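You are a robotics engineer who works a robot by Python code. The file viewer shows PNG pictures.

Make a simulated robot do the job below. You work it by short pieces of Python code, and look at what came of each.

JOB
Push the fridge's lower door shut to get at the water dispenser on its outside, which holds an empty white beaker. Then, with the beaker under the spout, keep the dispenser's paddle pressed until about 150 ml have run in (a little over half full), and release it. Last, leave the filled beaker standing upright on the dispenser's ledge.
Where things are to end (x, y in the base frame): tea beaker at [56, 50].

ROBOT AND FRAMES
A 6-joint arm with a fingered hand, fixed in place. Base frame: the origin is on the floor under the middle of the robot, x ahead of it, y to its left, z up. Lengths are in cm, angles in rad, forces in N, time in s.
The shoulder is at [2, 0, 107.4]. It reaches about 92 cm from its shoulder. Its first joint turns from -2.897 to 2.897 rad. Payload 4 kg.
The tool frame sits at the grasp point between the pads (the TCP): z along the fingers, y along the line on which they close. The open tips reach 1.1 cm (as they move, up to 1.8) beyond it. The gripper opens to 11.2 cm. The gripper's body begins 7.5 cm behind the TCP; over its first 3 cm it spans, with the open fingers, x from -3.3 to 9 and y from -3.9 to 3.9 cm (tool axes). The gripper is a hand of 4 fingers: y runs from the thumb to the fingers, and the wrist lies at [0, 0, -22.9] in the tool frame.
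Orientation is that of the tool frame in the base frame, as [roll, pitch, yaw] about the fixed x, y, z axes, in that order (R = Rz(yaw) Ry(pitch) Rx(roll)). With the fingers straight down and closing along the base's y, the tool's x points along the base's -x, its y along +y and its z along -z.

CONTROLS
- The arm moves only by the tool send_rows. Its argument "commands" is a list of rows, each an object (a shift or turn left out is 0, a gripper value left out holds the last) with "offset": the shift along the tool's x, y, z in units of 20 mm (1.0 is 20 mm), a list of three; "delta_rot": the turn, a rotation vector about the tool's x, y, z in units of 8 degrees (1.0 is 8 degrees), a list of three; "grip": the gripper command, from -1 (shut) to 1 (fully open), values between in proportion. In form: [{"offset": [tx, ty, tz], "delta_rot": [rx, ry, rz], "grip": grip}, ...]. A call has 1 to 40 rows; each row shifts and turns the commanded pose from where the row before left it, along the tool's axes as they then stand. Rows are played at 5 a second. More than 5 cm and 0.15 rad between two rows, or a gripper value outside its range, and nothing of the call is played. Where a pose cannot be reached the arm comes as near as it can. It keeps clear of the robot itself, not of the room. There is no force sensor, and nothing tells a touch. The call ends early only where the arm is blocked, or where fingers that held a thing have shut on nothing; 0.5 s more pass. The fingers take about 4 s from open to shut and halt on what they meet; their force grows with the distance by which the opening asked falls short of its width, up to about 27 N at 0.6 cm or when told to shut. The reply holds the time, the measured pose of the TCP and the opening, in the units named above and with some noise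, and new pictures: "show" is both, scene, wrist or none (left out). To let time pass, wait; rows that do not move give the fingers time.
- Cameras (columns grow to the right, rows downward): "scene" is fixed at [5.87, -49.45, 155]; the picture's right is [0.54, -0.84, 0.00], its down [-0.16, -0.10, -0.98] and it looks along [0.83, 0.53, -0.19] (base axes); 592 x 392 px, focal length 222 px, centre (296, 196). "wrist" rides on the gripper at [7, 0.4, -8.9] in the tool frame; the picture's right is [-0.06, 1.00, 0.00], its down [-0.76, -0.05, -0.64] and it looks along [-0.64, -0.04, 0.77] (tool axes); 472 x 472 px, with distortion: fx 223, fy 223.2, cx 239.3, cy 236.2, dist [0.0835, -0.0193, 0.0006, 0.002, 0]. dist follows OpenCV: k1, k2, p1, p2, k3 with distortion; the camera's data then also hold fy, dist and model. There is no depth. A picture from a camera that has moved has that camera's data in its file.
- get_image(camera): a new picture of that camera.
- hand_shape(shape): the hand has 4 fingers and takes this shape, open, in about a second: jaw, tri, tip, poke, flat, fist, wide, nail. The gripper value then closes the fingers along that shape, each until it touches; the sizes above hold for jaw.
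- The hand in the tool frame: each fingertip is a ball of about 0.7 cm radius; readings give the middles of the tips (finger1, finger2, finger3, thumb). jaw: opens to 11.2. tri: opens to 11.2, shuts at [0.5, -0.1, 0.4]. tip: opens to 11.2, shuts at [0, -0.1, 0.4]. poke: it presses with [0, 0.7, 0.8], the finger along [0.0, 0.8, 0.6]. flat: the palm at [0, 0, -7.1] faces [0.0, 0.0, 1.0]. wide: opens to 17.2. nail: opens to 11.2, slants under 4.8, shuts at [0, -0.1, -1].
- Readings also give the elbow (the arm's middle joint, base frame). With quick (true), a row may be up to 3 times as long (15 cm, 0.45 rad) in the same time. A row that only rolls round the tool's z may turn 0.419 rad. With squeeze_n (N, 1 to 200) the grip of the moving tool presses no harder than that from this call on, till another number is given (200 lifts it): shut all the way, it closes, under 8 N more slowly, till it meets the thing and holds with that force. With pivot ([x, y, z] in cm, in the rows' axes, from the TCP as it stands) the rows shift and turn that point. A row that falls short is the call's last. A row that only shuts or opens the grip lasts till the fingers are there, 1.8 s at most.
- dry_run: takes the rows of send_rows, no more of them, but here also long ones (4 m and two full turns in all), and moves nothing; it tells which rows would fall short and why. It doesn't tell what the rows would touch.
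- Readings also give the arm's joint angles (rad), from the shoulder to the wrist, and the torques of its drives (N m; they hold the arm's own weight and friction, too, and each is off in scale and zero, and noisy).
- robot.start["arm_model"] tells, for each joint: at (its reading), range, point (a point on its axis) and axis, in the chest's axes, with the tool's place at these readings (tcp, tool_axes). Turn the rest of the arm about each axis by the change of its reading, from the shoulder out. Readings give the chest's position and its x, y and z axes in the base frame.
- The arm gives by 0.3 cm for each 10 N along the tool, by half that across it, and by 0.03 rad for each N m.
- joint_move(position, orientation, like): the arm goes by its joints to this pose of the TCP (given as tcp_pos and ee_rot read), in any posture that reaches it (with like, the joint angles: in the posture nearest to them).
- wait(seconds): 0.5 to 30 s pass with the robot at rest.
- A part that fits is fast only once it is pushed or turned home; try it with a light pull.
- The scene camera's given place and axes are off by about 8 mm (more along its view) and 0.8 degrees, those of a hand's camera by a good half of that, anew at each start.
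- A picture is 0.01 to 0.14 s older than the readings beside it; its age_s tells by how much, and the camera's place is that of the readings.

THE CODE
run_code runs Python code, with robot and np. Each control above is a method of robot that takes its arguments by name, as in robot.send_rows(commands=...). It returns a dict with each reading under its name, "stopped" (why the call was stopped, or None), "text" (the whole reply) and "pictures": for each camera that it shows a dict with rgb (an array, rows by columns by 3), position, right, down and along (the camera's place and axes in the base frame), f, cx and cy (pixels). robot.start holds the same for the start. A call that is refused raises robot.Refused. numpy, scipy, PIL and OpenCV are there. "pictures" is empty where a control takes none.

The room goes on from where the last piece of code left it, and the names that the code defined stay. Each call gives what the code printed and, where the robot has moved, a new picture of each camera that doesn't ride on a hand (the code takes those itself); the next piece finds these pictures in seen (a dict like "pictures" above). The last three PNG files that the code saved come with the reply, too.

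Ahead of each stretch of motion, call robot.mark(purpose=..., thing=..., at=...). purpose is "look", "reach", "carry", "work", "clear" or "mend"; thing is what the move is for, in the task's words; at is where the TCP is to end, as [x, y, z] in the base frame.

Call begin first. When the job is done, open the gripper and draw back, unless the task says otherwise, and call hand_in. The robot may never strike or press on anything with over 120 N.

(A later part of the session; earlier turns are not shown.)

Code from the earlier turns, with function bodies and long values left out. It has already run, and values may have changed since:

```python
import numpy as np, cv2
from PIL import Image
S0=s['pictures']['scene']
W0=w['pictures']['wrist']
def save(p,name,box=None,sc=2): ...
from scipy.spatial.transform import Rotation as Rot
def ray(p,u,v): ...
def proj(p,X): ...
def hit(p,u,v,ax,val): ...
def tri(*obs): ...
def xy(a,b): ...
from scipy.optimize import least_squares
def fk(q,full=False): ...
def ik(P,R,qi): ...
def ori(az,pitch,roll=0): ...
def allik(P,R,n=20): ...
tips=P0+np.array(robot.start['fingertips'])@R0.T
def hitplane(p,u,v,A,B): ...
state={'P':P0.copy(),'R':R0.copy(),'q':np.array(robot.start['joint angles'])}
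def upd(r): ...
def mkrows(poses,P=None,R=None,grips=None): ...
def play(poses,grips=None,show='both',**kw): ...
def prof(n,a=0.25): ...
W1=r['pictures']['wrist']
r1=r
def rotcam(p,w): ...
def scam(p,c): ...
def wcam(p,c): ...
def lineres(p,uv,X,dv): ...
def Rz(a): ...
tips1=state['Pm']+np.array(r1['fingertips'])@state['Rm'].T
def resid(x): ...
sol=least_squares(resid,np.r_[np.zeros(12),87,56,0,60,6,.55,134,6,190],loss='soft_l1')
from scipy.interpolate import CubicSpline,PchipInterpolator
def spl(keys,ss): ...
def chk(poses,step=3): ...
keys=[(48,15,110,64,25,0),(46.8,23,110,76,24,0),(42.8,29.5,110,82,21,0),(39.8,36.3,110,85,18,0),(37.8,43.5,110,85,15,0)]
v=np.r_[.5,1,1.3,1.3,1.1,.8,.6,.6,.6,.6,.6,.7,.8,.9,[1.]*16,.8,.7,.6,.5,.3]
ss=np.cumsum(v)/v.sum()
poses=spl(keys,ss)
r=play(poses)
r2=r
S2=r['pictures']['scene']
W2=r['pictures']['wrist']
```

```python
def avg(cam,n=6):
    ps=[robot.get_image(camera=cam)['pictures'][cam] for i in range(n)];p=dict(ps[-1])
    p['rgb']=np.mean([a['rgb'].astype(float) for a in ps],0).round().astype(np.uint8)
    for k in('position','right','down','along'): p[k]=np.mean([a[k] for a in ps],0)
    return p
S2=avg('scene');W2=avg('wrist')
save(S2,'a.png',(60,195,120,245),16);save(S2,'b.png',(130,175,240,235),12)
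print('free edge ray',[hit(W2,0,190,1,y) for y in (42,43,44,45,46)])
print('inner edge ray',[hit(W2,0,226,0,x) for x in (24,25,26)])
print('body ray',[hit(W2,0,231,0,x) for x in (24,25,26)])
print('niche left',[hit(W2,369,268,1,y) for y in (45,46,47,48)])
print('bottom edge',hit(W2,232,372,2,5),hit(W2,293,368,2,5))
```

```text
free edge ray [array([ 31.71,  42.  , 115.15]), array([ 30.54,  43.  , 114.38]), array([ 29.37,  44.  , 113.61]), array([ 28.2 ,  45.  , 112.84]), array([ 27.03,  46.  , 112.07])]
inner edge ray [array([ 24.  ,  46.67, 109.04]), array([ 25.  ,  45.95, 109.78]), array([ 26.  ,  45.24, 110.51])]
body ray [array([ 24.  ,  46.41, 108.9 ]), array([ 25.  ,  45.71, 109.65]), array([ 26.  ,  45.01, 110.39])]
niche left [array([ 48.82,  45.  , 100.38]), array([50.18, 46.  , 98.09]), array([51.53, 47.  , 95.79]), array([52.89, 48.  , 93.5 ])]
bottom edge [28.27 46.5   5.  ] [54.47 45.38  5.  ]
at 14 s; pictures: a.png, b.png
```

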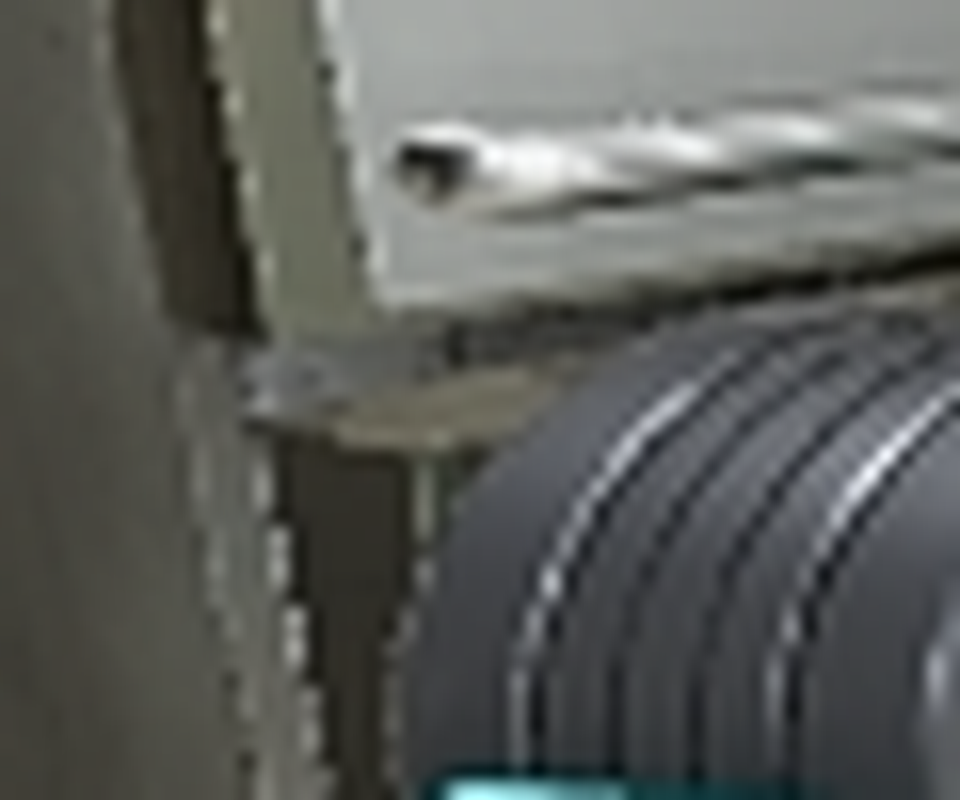

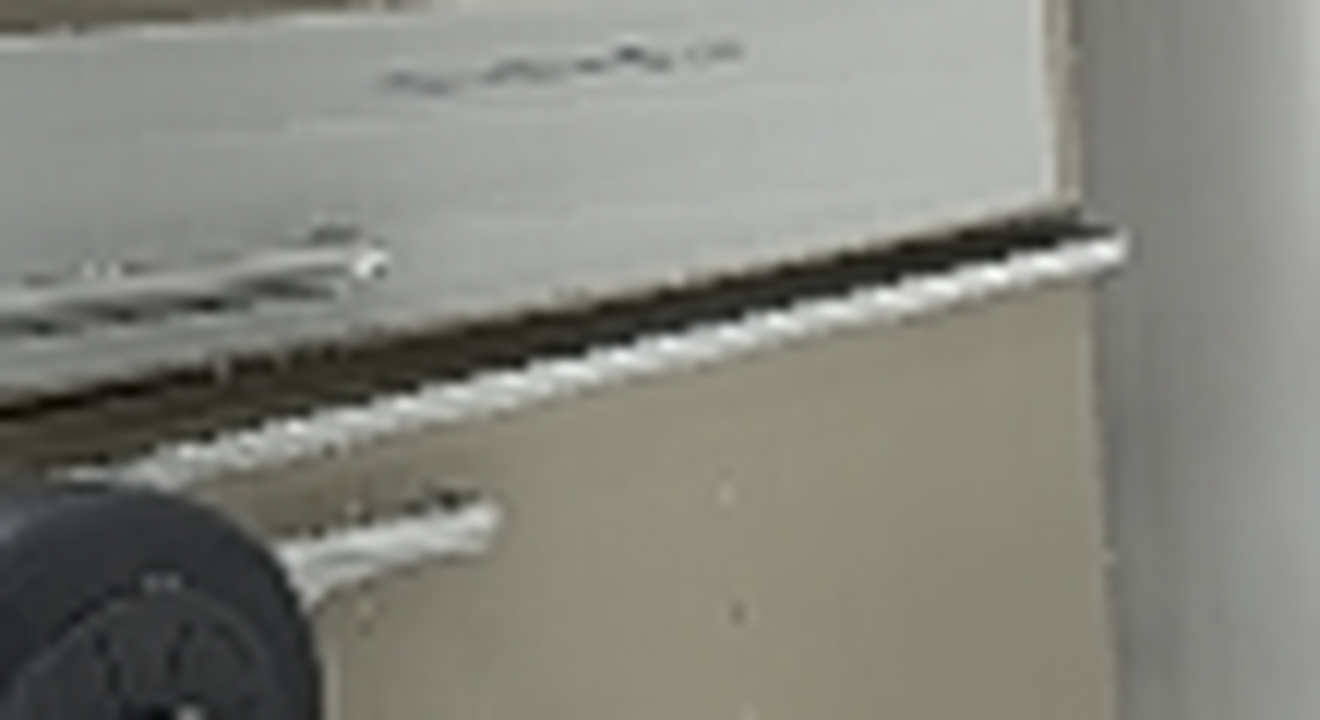

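```python
def line(P1,R1,n,a=.25):
    P,R=state['P'],state['R'];w=Rot.from_matrix(R.T@R1).as_rotvec()
    return [(P+(np.array(P1)-P)*s,R@Rot.from_rotvec(w*s).as_matrix()) for s in prof(n,a)]
robot.mark(purpose='work',thing="fridge's lower door",at=[37.3,47,110])
r=play(line([37.3,47,110],ori(86,13),7));r3=r;print(r['fingertips'])
S3=avg('scene');W3=avg('wrist')
save(S3,'a.png',(60,195,120,245),16);save(W3,'w3.png')
```

```text
t 15.3 stopped None tcp [37.32, 47.03, 110.03] rot [-3.131, -1.342, 1.487] open 0.0 
 q [-0.468, 0.634, 0.0, 2.033, -1.094, -0.349, 0.625] tau [-0.31, -13.98, -0.07, -2.75, -1.85, -0.79, -0.08]
 err [0.02 0.03 0.03] [-0.1   0.15 -0.21]
[[1.88, 0.08, 0.33], [-0.01, 0.54, 0.45], [-1.87, 0.1, 0.46], [0.06, -0.57, 0.11]]
at 15 s; pictures: scene, a.png, w3.png
```

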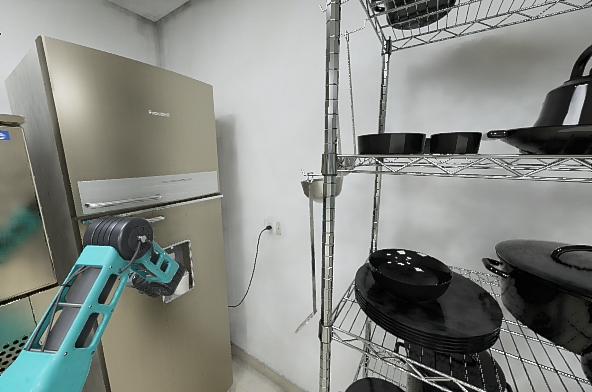

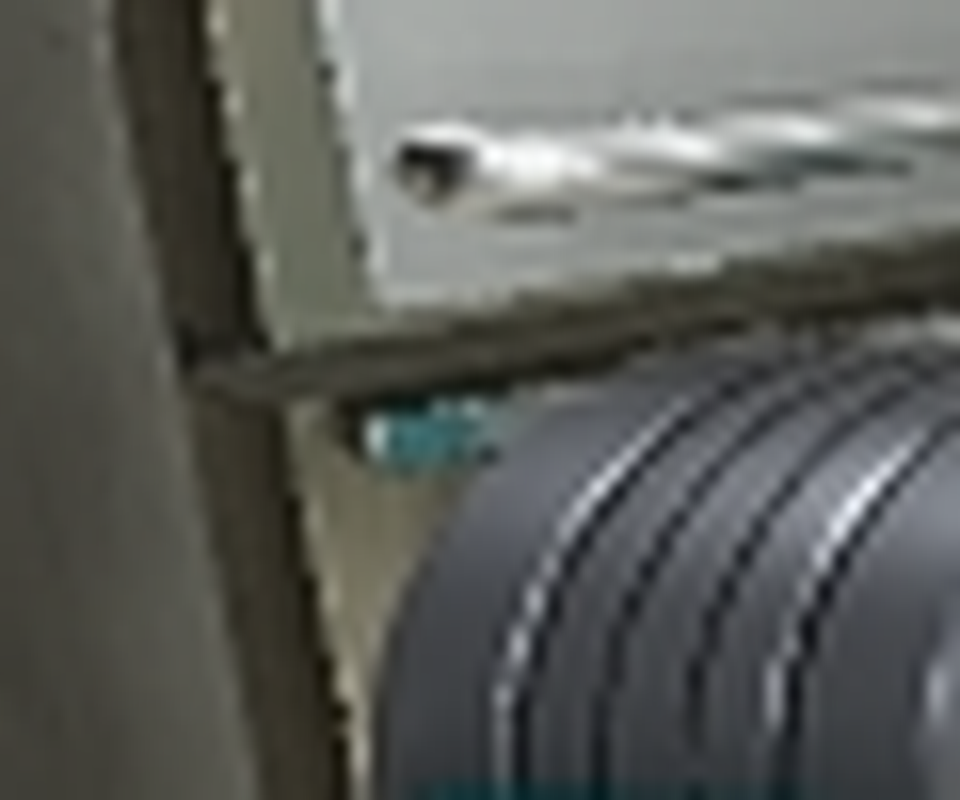

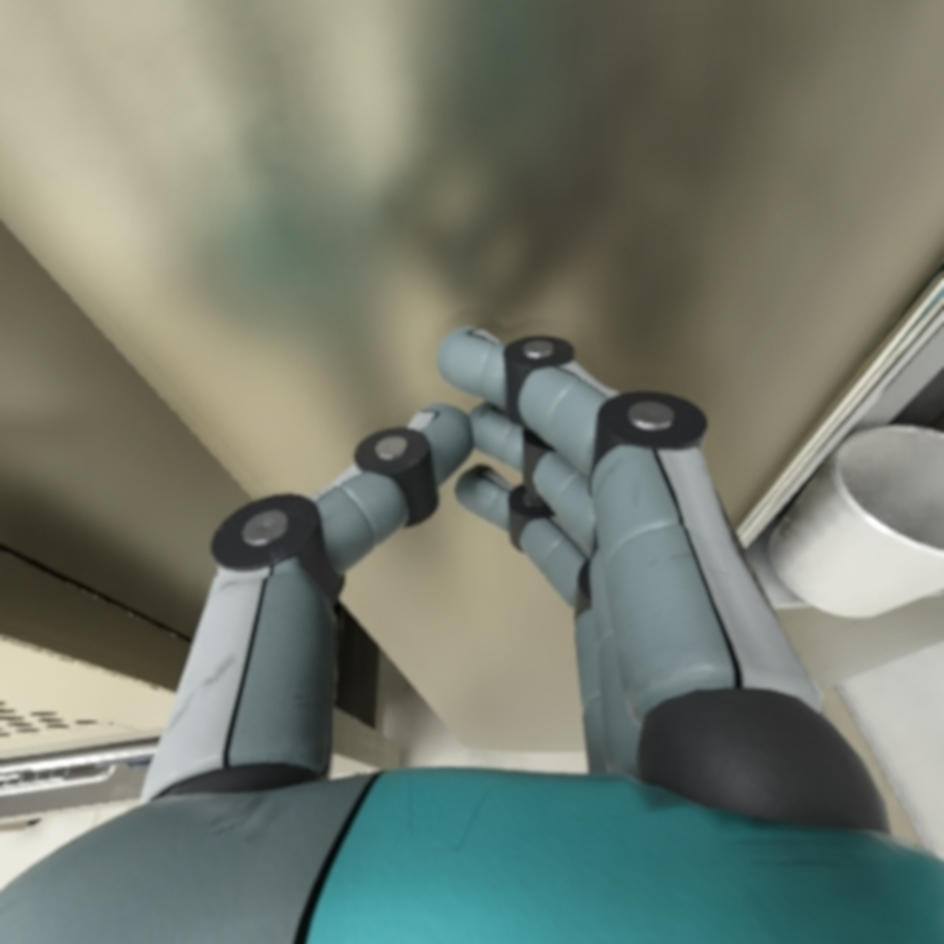

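```python
print('free edge ray',[hit(W3,0,110,0,x) for x in (27,28,29)])
print('niche left',[hit(W3,369,268,1,y) for y in (49,50,51,52)])
SC=sol.x[:6]
s=scam(S3,SC)
for nm,uv in dict(tr=(190,240),br=(194.5,287),bl=(168,303.5),ul=(77.5,220)).items(): print(nm,hit(s,*uv,1,50.5))
save(S3,'a.png',(20,20,250,392),3)
keys=[(37.3,47,110,86,13,0),(39.5,41.5,109.5,86,10,0),(46,37,107,86,6,0),(54,36,104,86,3,0)]
poses=spl(keys,prof(14));chk(poses)
```

```text
free edge ray [array([ 27.  ,  51.91, 114.29]), array([ 28.  ,  50.73, 114.74]), array([ 29.  ,  49.55, 115.18])]
niche left [array([48.5 , 49.  , 99.88]), array([49.73, 50.  , 97.81]), array([50.97, 51.  , 95.74]), array([52.2 , 52.  , 93.68])]
tr [ 63.45  50.5  114.44]
br [63.51 50.5  89.24]
bl [50.3  50.5  88.03]
ul [ 25.92  50.5  133.98]
0 [ 37.36  46.67 110.  ] [-0.46  0.64  0.    2.03 -1.11 -0.34  0.61] 0.0 elbow [ 25.39  11.53 136.44]
3 [ 39.02  42.25 109.63] [-0.33  0.67  0.    2.08 -1.24 -0.29  0.47] 0.0 elbow [ 27.67   8.73 135.48]
6 [ 43.53  38.   107.99] [-0.19  0.79  0.    1.99 -1.36 -0.19  0.39] 0.0 elbow [ 31.69   5.68 132.08]
9 [ 49.24  36.38 105.77] [-0.13  0.94  0.    1.76 -1.41 -0.14  0.46] 0.0 elbow [ 35.27   4.3  127.35]
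12 [ 53.69  36.   104.11] [-0.11  1.06  0.    1.53 -1.43 -0.12  0.57] 0.0 elbow [ 37.44   3.88 123.29]
13 [ 54.  36. 104.] [-0.11  1.06  0.    1.51 -1.43 -0.12  0.58] 0.0 elbow [ 37.57   3.87 122.99]
at 15 s; pictures: a.png
```

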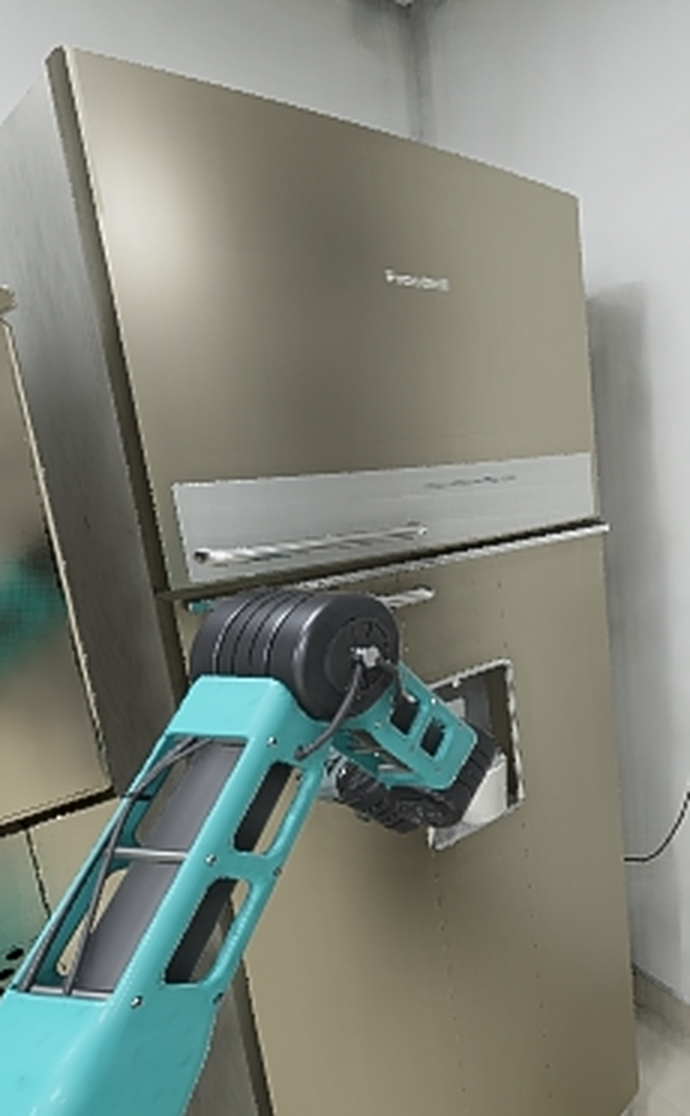

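```python
keys=[(37.3,47,110,86,13,0),(39.5,42,109.5,86,11,0),(46,38,107.5,84,7,0),(54,37,104.5,83,4,0)]
n=16;poses=spl(keys,prof(n))
robot.mark(purpose='reach',thing='white beaker in the water dispenser',at=[54,37,104.5])
r=play(poses,list(np.linspace(-.85,1,n)));r4=r
S4=avg('scene');W4=avg('wrist')
save(W4,'w4.png');save(S4,'a.png',(140,220,230,320),10)
```

```text
t 19.0 stopped None tcp [53.9, 36.95, 104.48] rot [3.103, -1.505, 1.485] open 5.86 
 q [-0.134, 1.023, 0.0, 1.581, -1.379, -0.187, 0.562] tau [-0.04, -18.05, -0.13, -2.73, -2.12, -0.8, -0.08]
 err [-0.1  -0.05 -0.02] [ 0.21 -0.17 -0.12]
at 20 s; pictures: scene, w4.png, a.png
```

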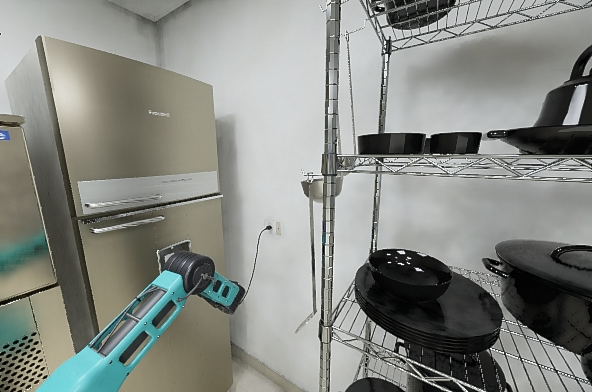

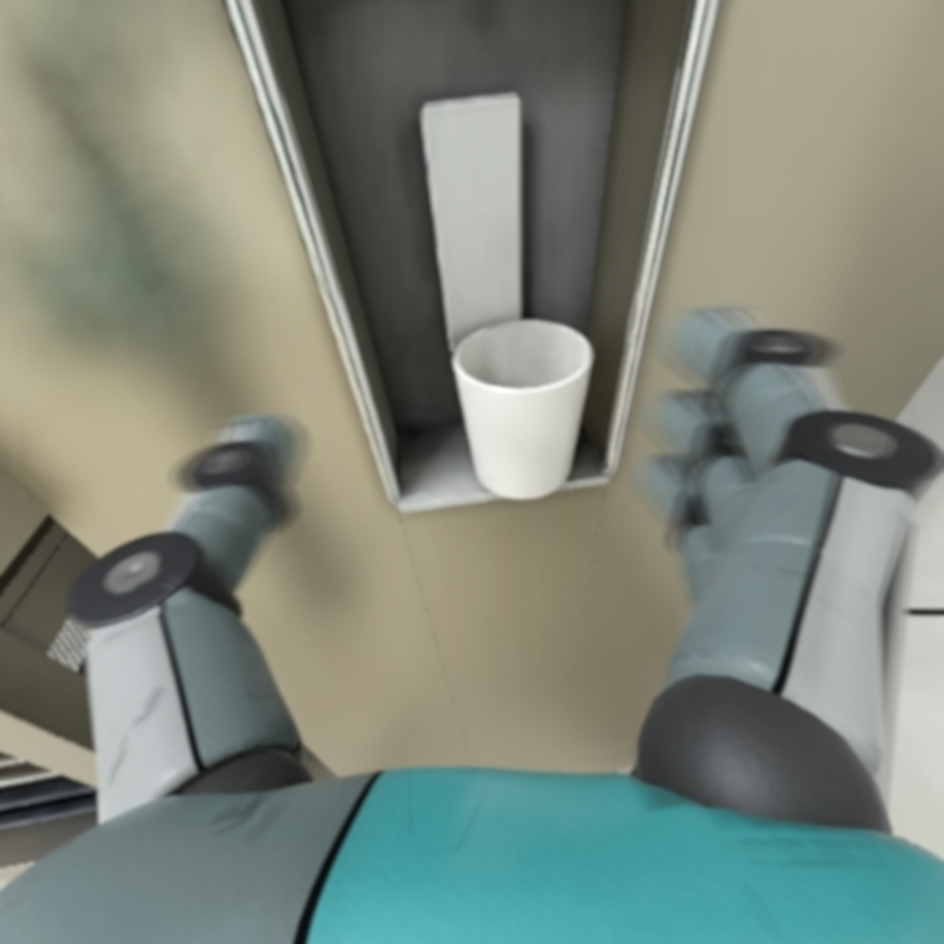

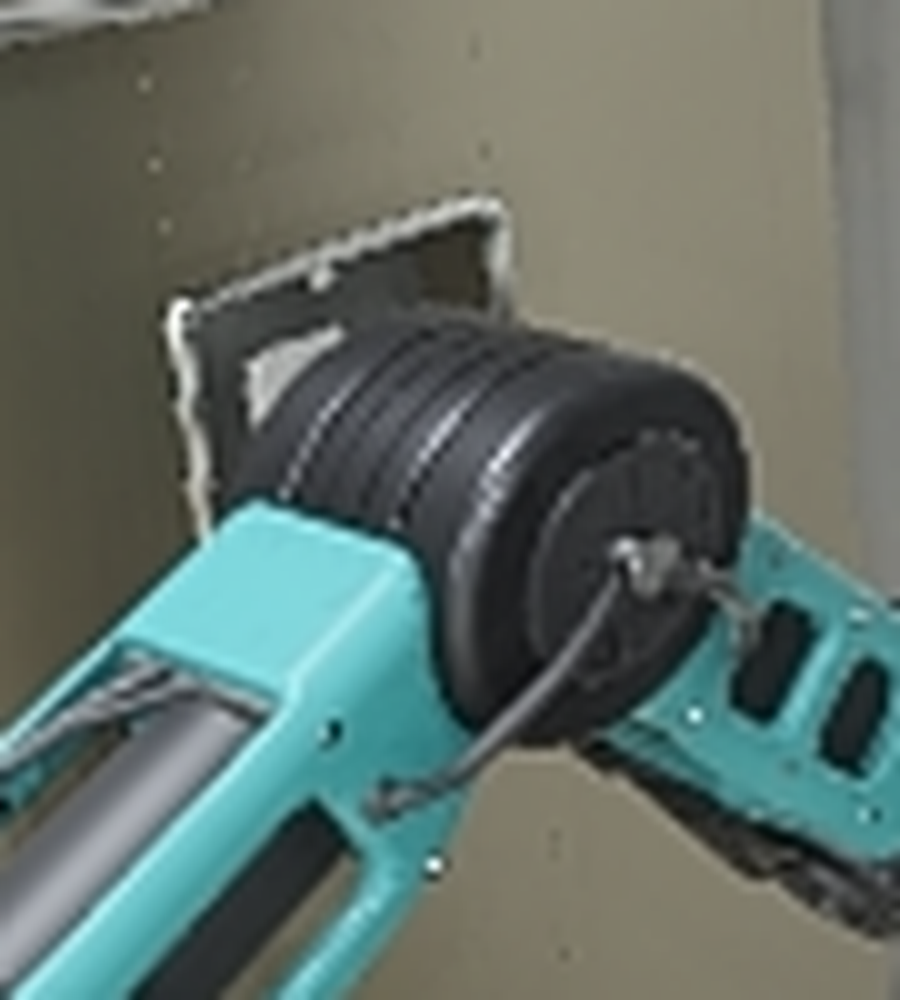

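```python
W4=avg('wrist',8);S4=avg('scene',8)
save(W4,'a.png',(185,140,325,270),8);save(W4,'b.png',(180,0,320,190),6);save(W3,'c.png',(352,190,472,320),8)
print(W4['position'])
```

```text
[ 53.31  28.5  111.96]
at 20 s; pictures: a.png, b.png, c.png
```

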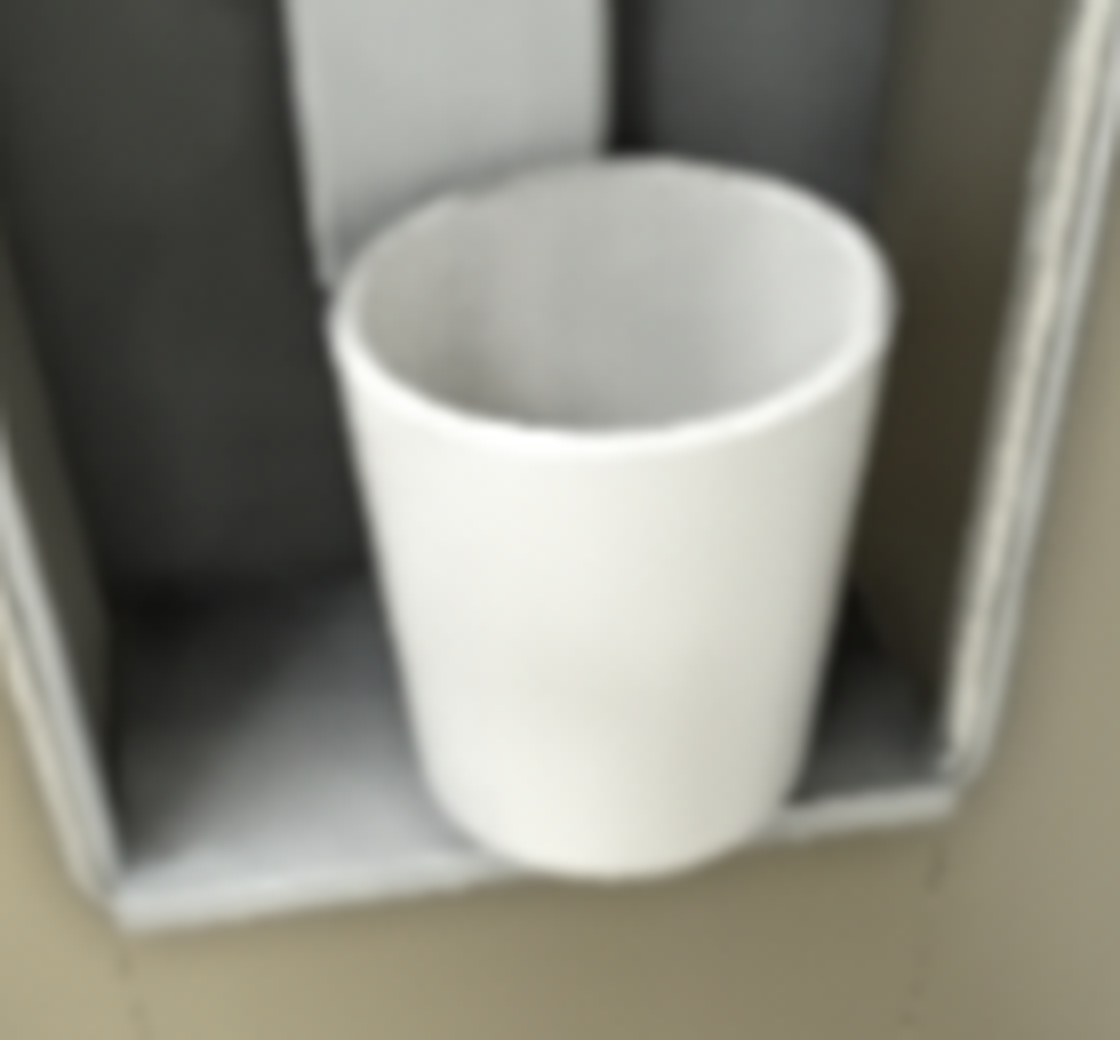

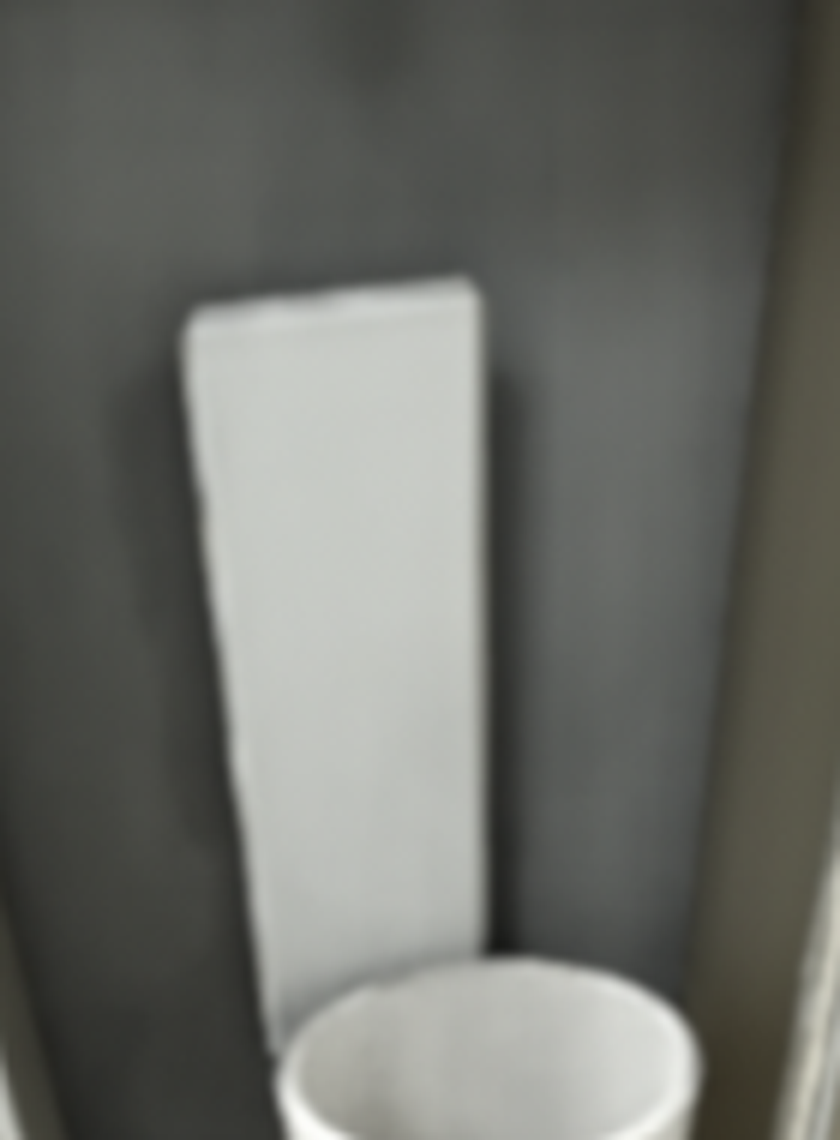

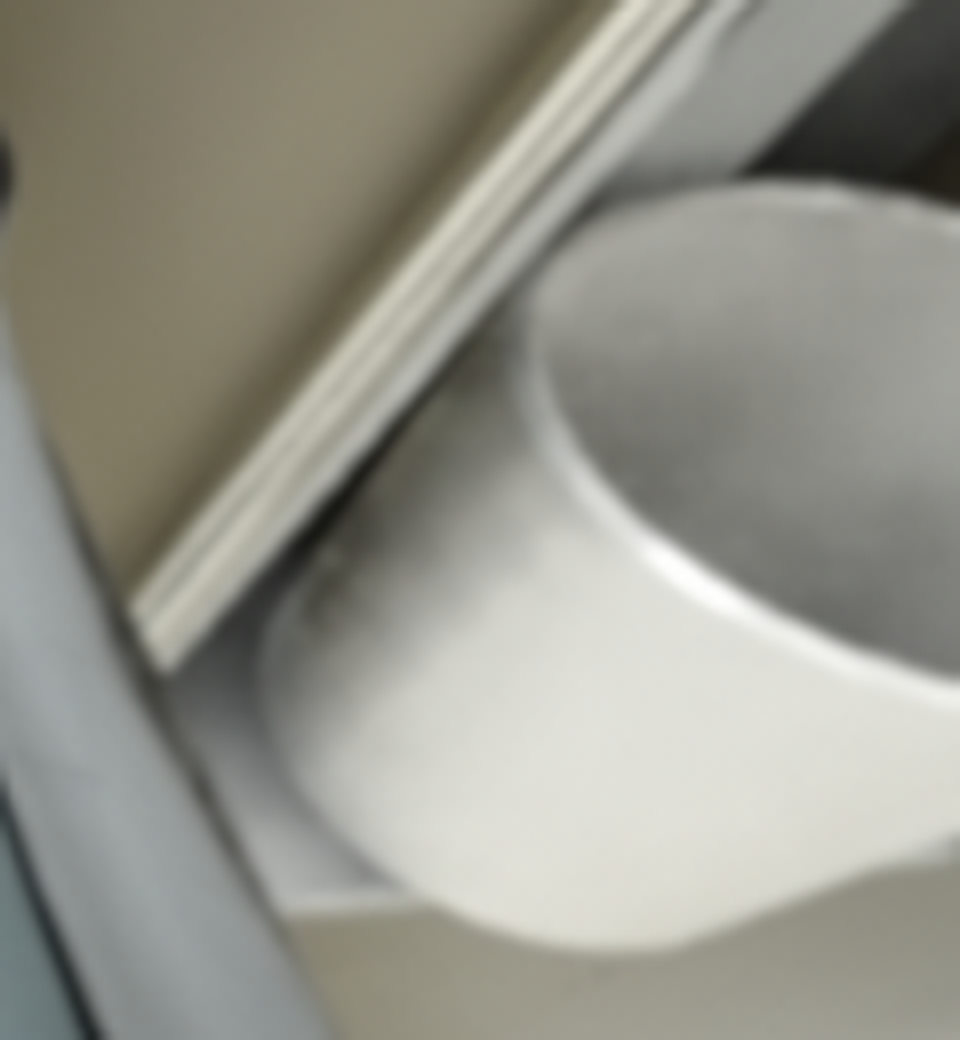

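```python
def c2(pts,x0,y0,sc): return np.array(pts,float)/sc+[x0-.25,y0-.25]
rim4=c2([(328,325),(360,255),(450,197),(640,157),(760,175),(860,230),(895,300),(850,375),(750,430),(600,456),(470,440),(380,395)],185,140,8)
bot4=c2([(435,805),(490,853),(550,875),(620,882),(700,868),(765,830),(798,780)],185,140,8)
rim3=c2([(520,320),(545,255),(620,205),(780,180),(900,193),(955,210),(545,470),(620,560),(730,630),(850,680),(955,710)],352,190,8)
bot3=c2([(258,670),(275,760),(330,840),(420,900),(520,937),(620,953),(275,610)],352,190,8)
th=np.linspace(0,2*np.pi,720)
def circ(x,y,z,r): return np.stack([x+r*np.cos(th),y+r*np.sin(th),z+0*th],1)
def cres(p,pts,*c):
    uv=proj(p,circ(*c)).astype(np.float32);return np.array([cv2.pointPolygonTest(uv,(float(a),float(b)),True) for a,b in pts])
def f(x):
    cx,cy,zb,zt,rb,rt=x
    return np.r_[cres(W4,rim4,cx,cy,zt,rt),cres(W3,rim3,cx,cy,zt,rt),cres(W4,bot4,cx,cy,zb,rb),cres(W3,bot3,cx,cy,zb,rb)]
sb=least_squares(f,[58,50,88,97,3,3.5],diff_step=1e-4);print(sb.x,sb.fun.round(1))
zb=sb.x[2]
for nm,pt in dict(ledgeL=(120,900),ledgeR=(950,790),backL=(110,595),backR=(855,590),frameL=(85,895),frameR=(975,775)).items(): print(nm,hit(W4,*c2([pt],185,140,8)[0],2,zb))
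print('ledge W3',hit(W3,*c2([(280,900)],352,190,8)[0],2,zb),hit(W3,*c2([(380,890)],352,190,8)[0],2,zb))
s=scam(S4,SC)
ptl=c2([(187,330)],180,0,6)[0];ptr=c2([(480,300)],180,0,6)[0]
print('paddle tl',tri((W4,*ptl),(s,164.5,256.5)))
for y in (53,54,55,56): print(y,hit(W4,*ptl,1,y),hit(W4,*ptr,1,y),hit(W4,*c2([(270,1055)],180,0,6)[0],1,y),hit(W4,*c2([(487,940)],180,0,6)[0],1,y))
print('paddle right edge',xy((W4,*c2([(487,940)],180,0,6)[0]),(W3,*c2([(745,175)],352,190,8)[0])),xy((W4,*c2([(487,800)],180,0,6)[0]),(W3,*c2([(910,5)],352,190,8)[0])))
print('spout',[hit(s,172.2,248,1,y) for y in (50,51,52,53)],'frame',hit(s,157.3,250,1,50.3),hit(s,190.3,240,1,50.3))
save(S4,'a.png',(150,232,200,272),20);save(S3,'b.png',(150,232,210,310),13);save(W3,'c.png',(400,120,472,230),10)
```

```text
[57.91 50.7  90.89 99.45  3.18  3.88] [-1.4  0.2  0.6 -0.2  0.2  1.2  1.3  0.6 -0.4 -1.3 -1.5 -1.2  2.3  0.9 -0.1 -1.2 -1.8 -1.5 -0.3 -1.1 -0.4  0.7  1.3 -1.1 -0.9 -0.8 -0.7 -0.7 -0.6 -0.4  0.7
  0.7  0.2  1.   1.5  0.9 -0.9]
ledgeL [49.45 48.52 90.89]
ledgeR [63.08 48.47 90.89]
backL [49.25 56.61 90.89]
backR [63.13 53.85 90.89]
frameL [48.88 48.73 90.89]
frameR [63.59 48.73 90.89]
ledge W3 [53.84 48.74 90.89] [55.27 48.76 90.89]
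paddle tl (array([ 53.65,  55.44, 108.99]), [0.5, 0.5])
53 [ 53.91  53.   109.61] [ 58.03  53.   109.62] [53.89 53.   98.76] [ 58.26  53.   100.57]
54 [ 53.94  54.   109.52] [ 58.22  54.   109.52] [53.92 54.   98.22] [ 58.46  54.   100.1 ]
55 [ 53.96  55.   109.42] [ 58.41  55.   109.43] [53.94 55.   97.68] [58.66 55.   99.64]
56 [ 53.99  56.   109.32] [ 58.6   56.   109.33] [53.96 56.   97.14] [58.86 56.   99.17]
paddle right edge (array([58.6, 54.7, 99.8]), array([58.6, 54.7, 99.5])) (array([ 58.6,  54.7, 102.5]), array([ 58.6,  54.7, 102.4]))
spout [array([ 54.56,  50.  , 113.7 ]), array([ 55.04,  51.  , 113.28]), array([ 55.52,  52.  , 112.85]), array([ 56.  ,  53.  , 112.43])] frame [ 48.52  50.3  114.94] [ 63.48  50.3  114.47]
at 20 s; pictures: a.png, b.png, c.png
```

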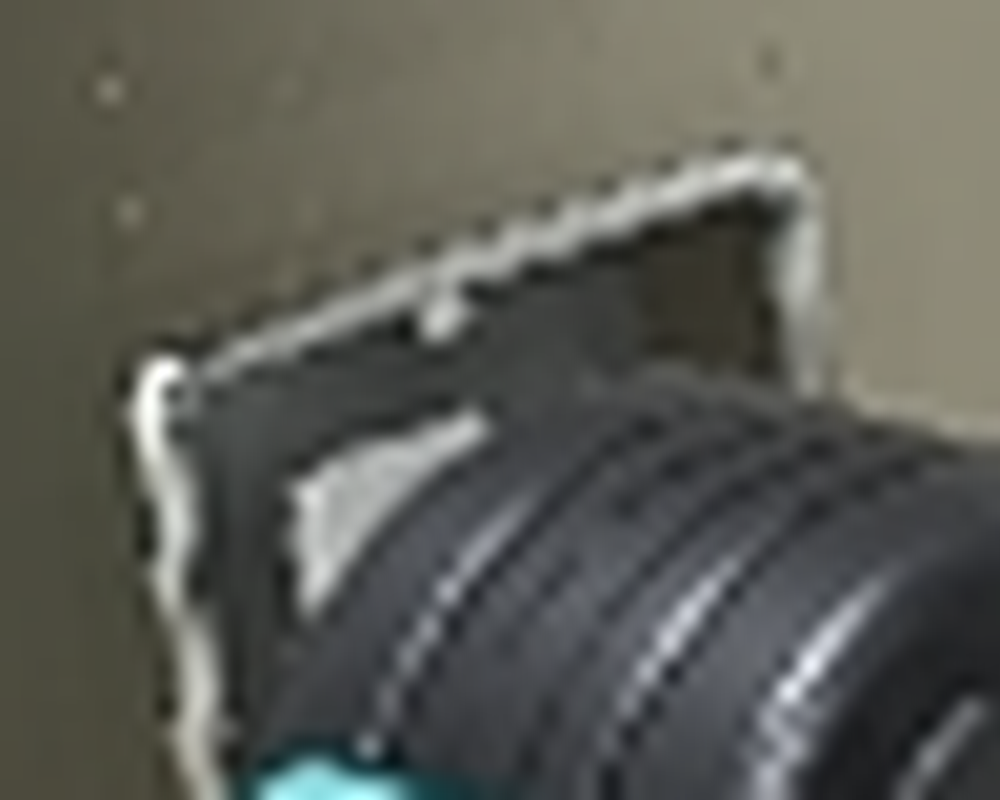

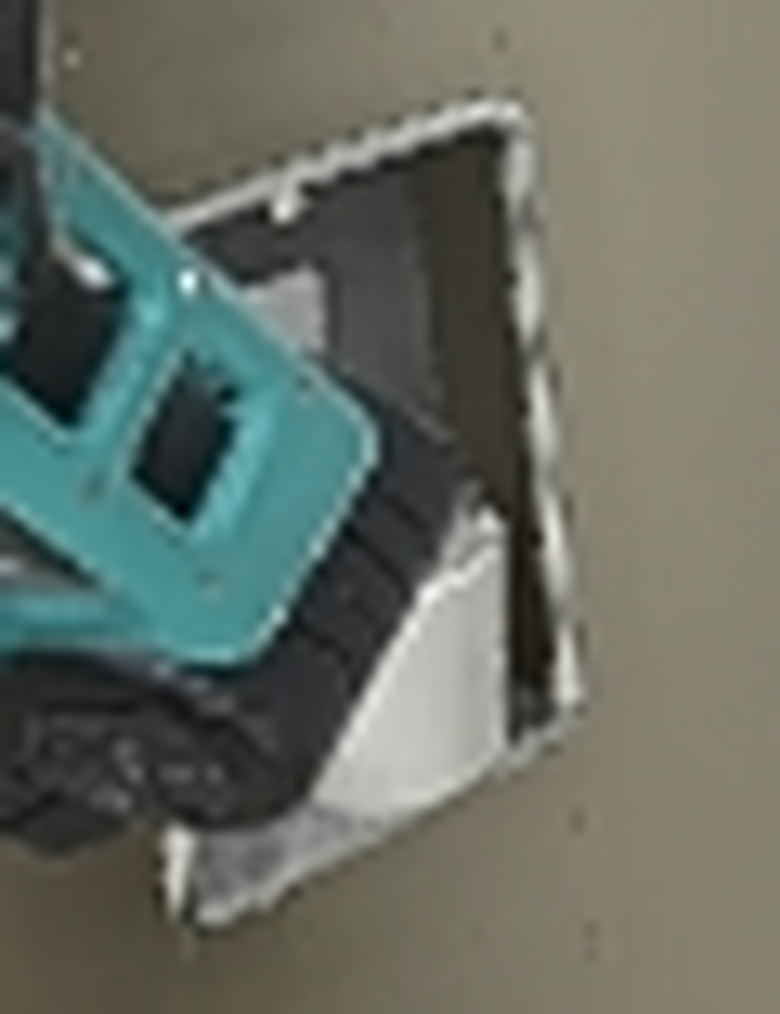

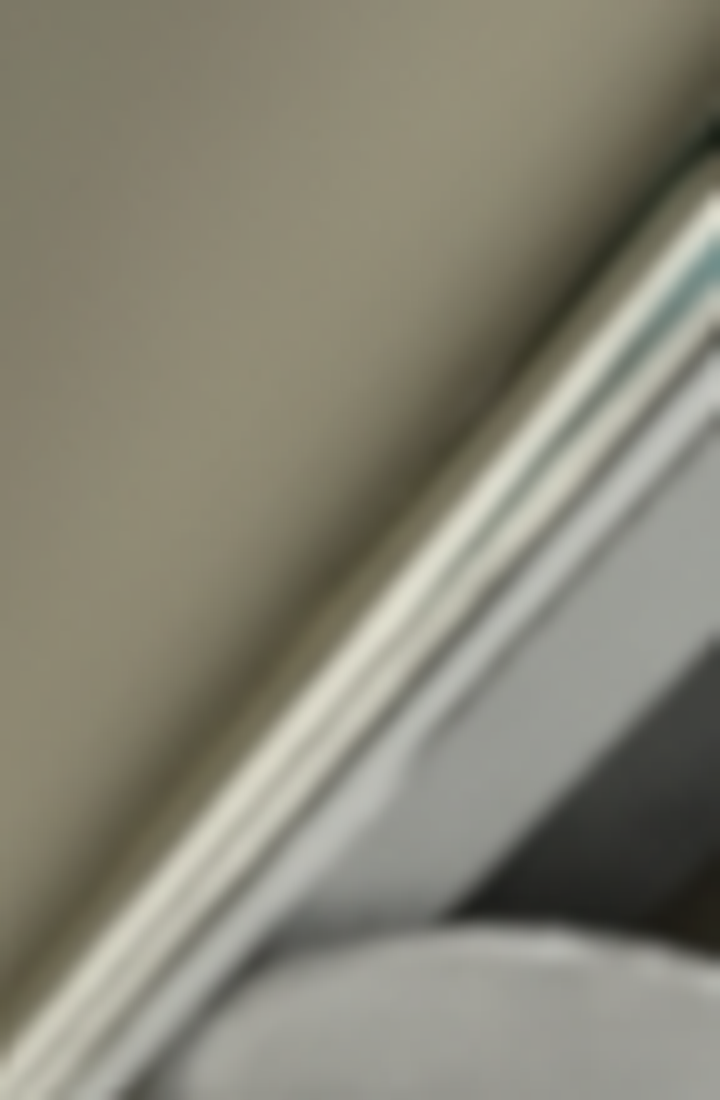

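```python
print(r4['fingertips'],r4['opening'])
save(r4['pictures']['wrist'],'a.png');save(W4,'b.png')
print(robot.dry_run(commands=[{'offset':[0,0,0]}])['text'])
```

```text
[[1.85, 3.57, 0.49], [0.02, 3.66, 0.57], [-1.9, 3.55, 0.5], [-0.05, -3.62, 0.24]] 5.86
every row is in reach
fingertips at the last pose, as now bent (base frame): [[60.3, 36.7, 106.3], [60.3, 36.5, 104.4], [60.2, 36.4, 102.5], [47.9, 38.0, 104.4]]
at 20 s; pictures: scene, a.png, b.png
```

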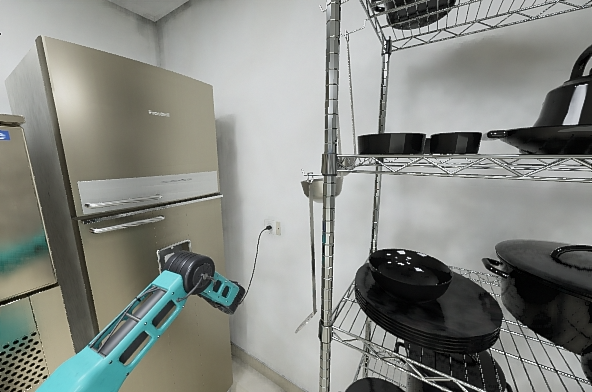

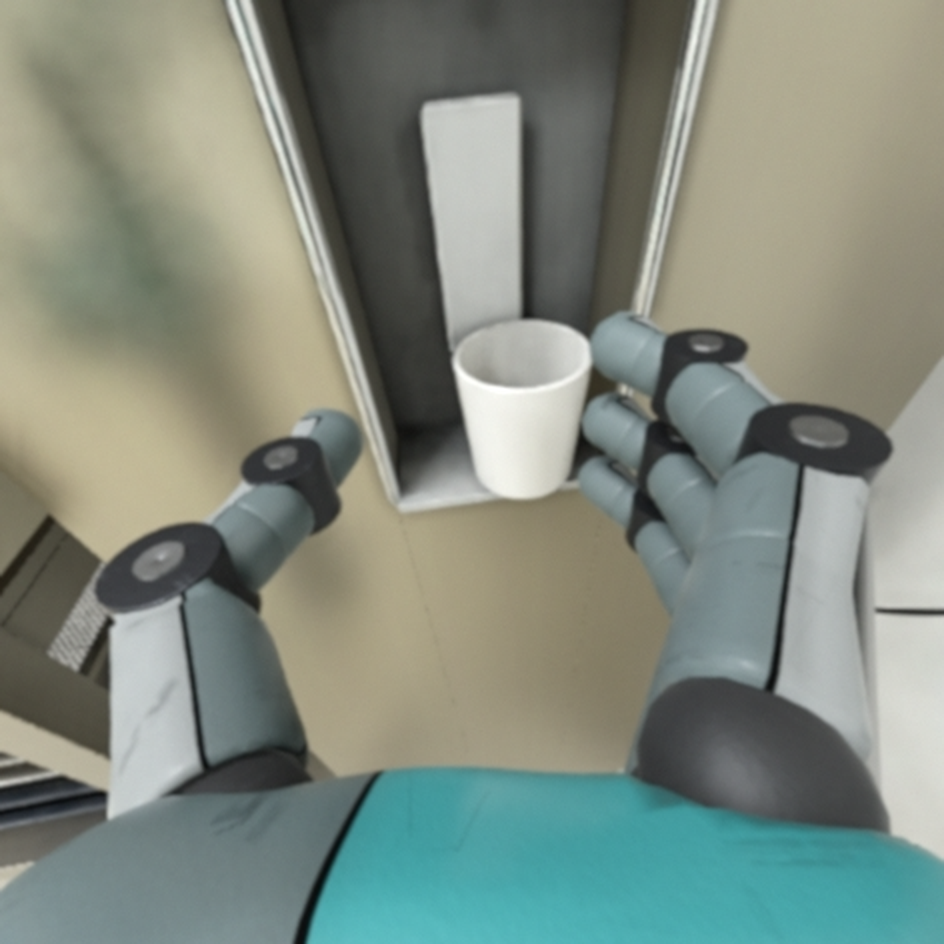

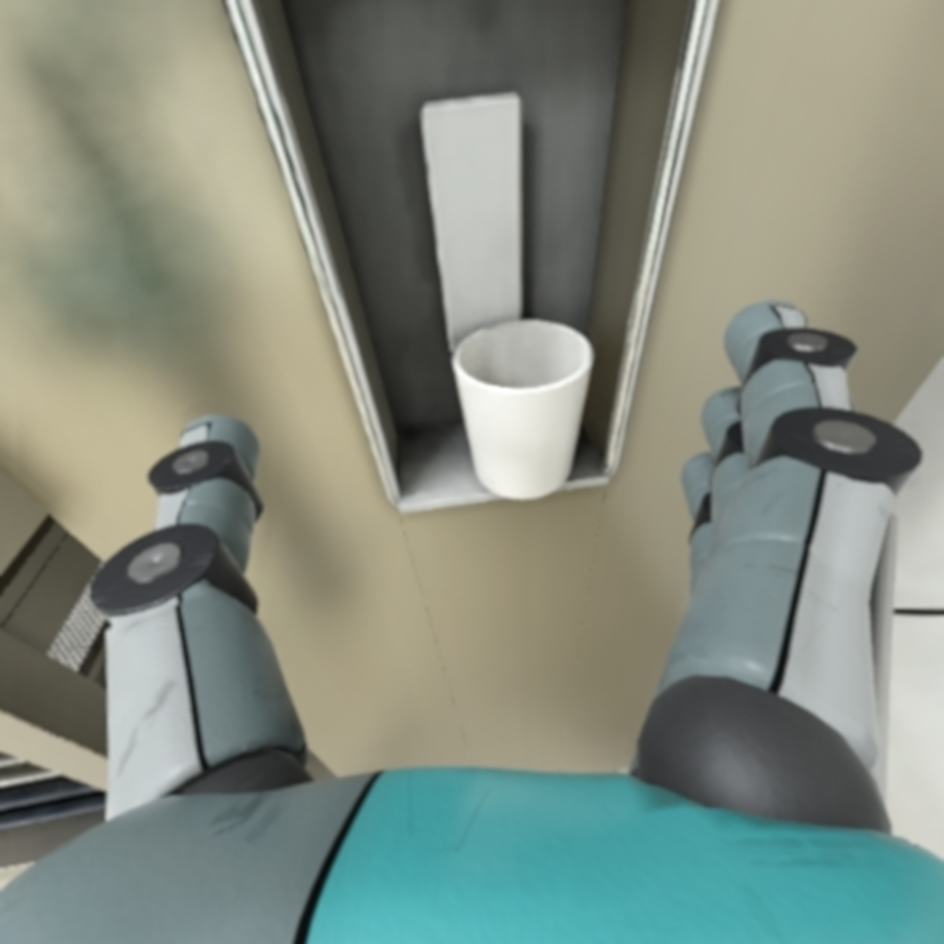

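```python
Pm,Rm=state['Pm'],state['Rm'];wp=r4['pictures']['wrist']
T=dict(wp);T['position']=Rm.T@(wp['position']-Pm)
for k in('right','down','along'):T[k]=Rm.T@wp[k]
print(T['position'],T['right'],T['down'],T['along'])
print('tips proj',proj(T,r4['fingertips'])*2, proj(T,robot.start['fingertips'])*2)
for nm,pts in dict(open=[(808,341),(843,436),(190,462),(153,562)],mid=[(706,343),(818,431),(281,457),(158,560)],nine=[(772,344),(862,440),(222,462),(131,573)],shut=[(538,349),(650,415),(391,448),(265,526)]).items():
    print(nm,[hit(T,u/2,v/2,0,x) for (u,v),x in zip(pts,(2.75,2.85,.9,1.0))])
from scipy.ndimage import map_coordinates,gaussian_filter
def overlay(p,curves,name,box,sc):
    im=np.array(Image.fromarray(p['rgb']).crop(box).resize((int((box[2]-box[0])*sc),int((box[3]-box[1])*sc)),Image.LANCZOS))
    for c in curves:
        for u,v in (proj(p,c)+.5-box[:2])*sc:
            if abs(u)<5000 and abs(v)<5000: cv2.circle(im,(int(u),int(v)),1,(255,0,0),-1)
    Image.fromarray(im).save(name)
cx,cy,zb,zt,rb,rt=sb.x
def seg(a,b,n=40): return np.linspace(a,b,n)
cur=[circ(cx,cy,zt,rt)[::8],circ(cx,cy,zb,rb)[::8],seg([49.45,48.6,zb],[49.45,48.6,114]),seg([63.08,48.6,zb],[63.08,48.6,114]),seg([49.45,48.6,zb],[63.08,48.6,zb]),seg([49.45,56.6,zb],[49.45,56.6,114]),seg([63.08,56.6,zb],[63.08,56.6,114]),seg([54,54.7,97.7],[54,54.7,109.4]),seg([58.5,54.7,97.7],[58.5,54.7,109.4])]
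overlay(W4,cur,'a.png',(100,0,380,280),4);overlay(W3,cur,'b.png',(340,120,472,330),5)
```

```text
[ 6.9   0.5  -8.94] [-0.06  1.    0.  ] [-0.76 -0.05 -0.64] [-0.64 -0.04  0.77]
tips proj [[627.1  369.35]
 [618.72 433.05]
 [605.9  490.33]
 [337.49 457.22]] [[748.97 356.16]
 [725.41 427.67]
 [703.1  485.67]
 [228.13 459.27]]
open [array([ 2.75,  6.46, -0.59]), array([ 2.85,  5.24, -3.7 ]), array([ 0.9 , -6.37, -0.93]), array([ 1.  , -5.47, -3.86])]
mid [array([ 2.75,  4.74, -0.34]), array([ 2.85,  5.01, -3.56]), array([ 0.9 , -4.36, -0.91]), array([ 1.  , -5.41, -3.83])]
nine [array([ 2.75,  5.83, -0.6 ]), array([ 2.85,  5.41, -3.81]), array([ 0.9 , -5.64, -0.99]), array([ 1.  , -5.71, -4.08])]
shut [array([ 2.75,  1.48, -0.07]), array([ 2.85,  2.94, -2.91]), array([ 0.9 , -1.89, -0.77]), array([ 1.  , -3.84, -3.15])]
at 20 s; pictures: a.png, b.png
```

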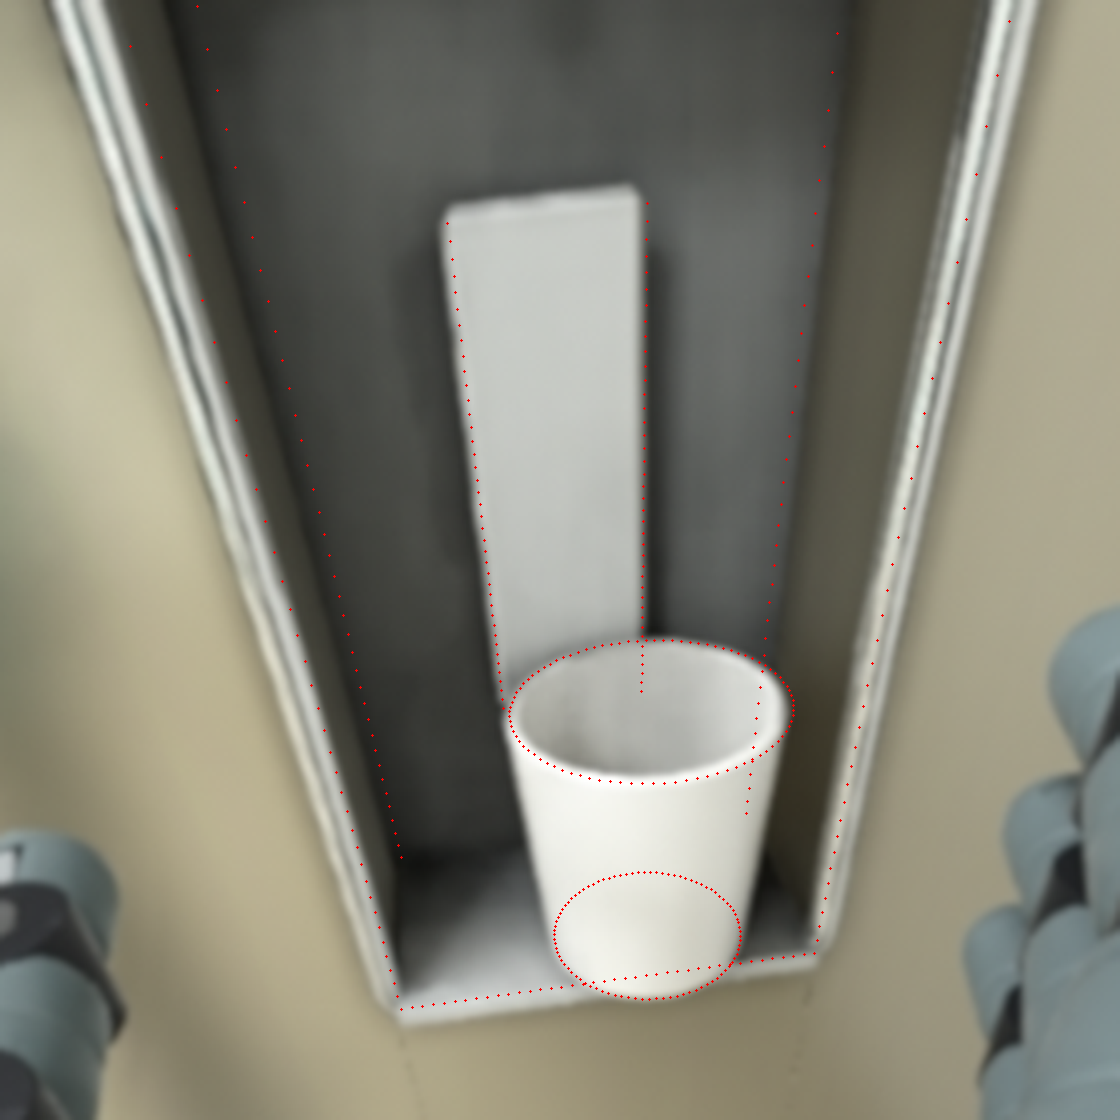

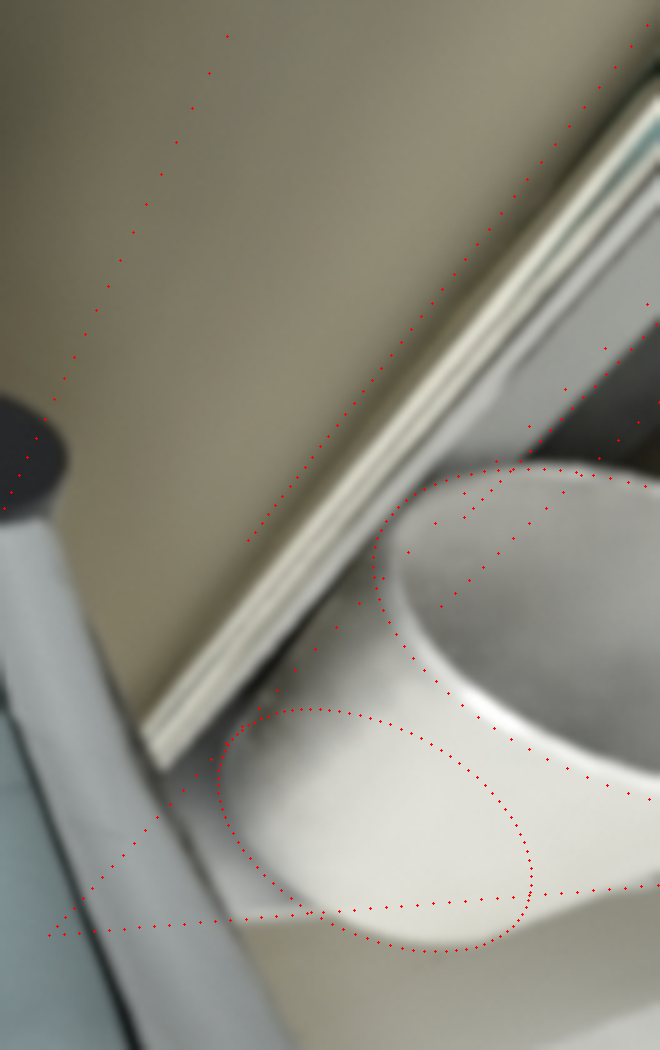

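```python
def ball(p,c,r):
    c=np.array(c,float);d=c-p['position'];d/=np.linalg.norm(d);a=np.cross(d,[0,1,.1]);a/=np.linalg.norm(a);b=np.cross(d,a)
    t=np.linspace(0,2*np.pi,50)[:,None];return c+r*(np.cos(t)*a+np.sin(t)*b)
T['position']=np.array([7,.4,-8.9])
Ta=dict(T);Ta['rgb']=wp['rgb'];overlay(Ta,[ball(T,c,.7) for c in r4['fingertips']],'a.png',(120,140,380,280),5)
Tb=dict(T);Tb['rgb']=W0['rgb'];overlay(Tb,[ball(T,c,.7) for c in robot.start['fingertips']],'b.png',(70,140,430,280),4)
Tc=dict(T);Tc['rgb']=W1['rgb'];overlay(Tc,[ball(T,c,.7) for c in r1['fingertips']],'c.png',(160,140,320,280),6)
for r in (r1,r2,r3,r4):
    R=Rot.from_euler('xyz',r['ee_rot']).as_matrix();p=r['pictures']['wrist'];print(R.T@(p['position']-r['tcp_pos']),(R.T@p['along']).round(4).tolist())
```

```text
[ 6.83  0.35 -8.78] [-0.6398, -0.0382, 0.7675]
[ 7.21  0.48 -8.73] [-0.6417, -0.0423, 0.7658]
[ 6.91  0.4  -8.98] [-0.6402, -0.0414, 0.767]
[ 6.9   0.5  -8.94] [-0.6418, -0.0414, 0.7658]
at 20 s; pictures: a.png, b.png, c.png
```

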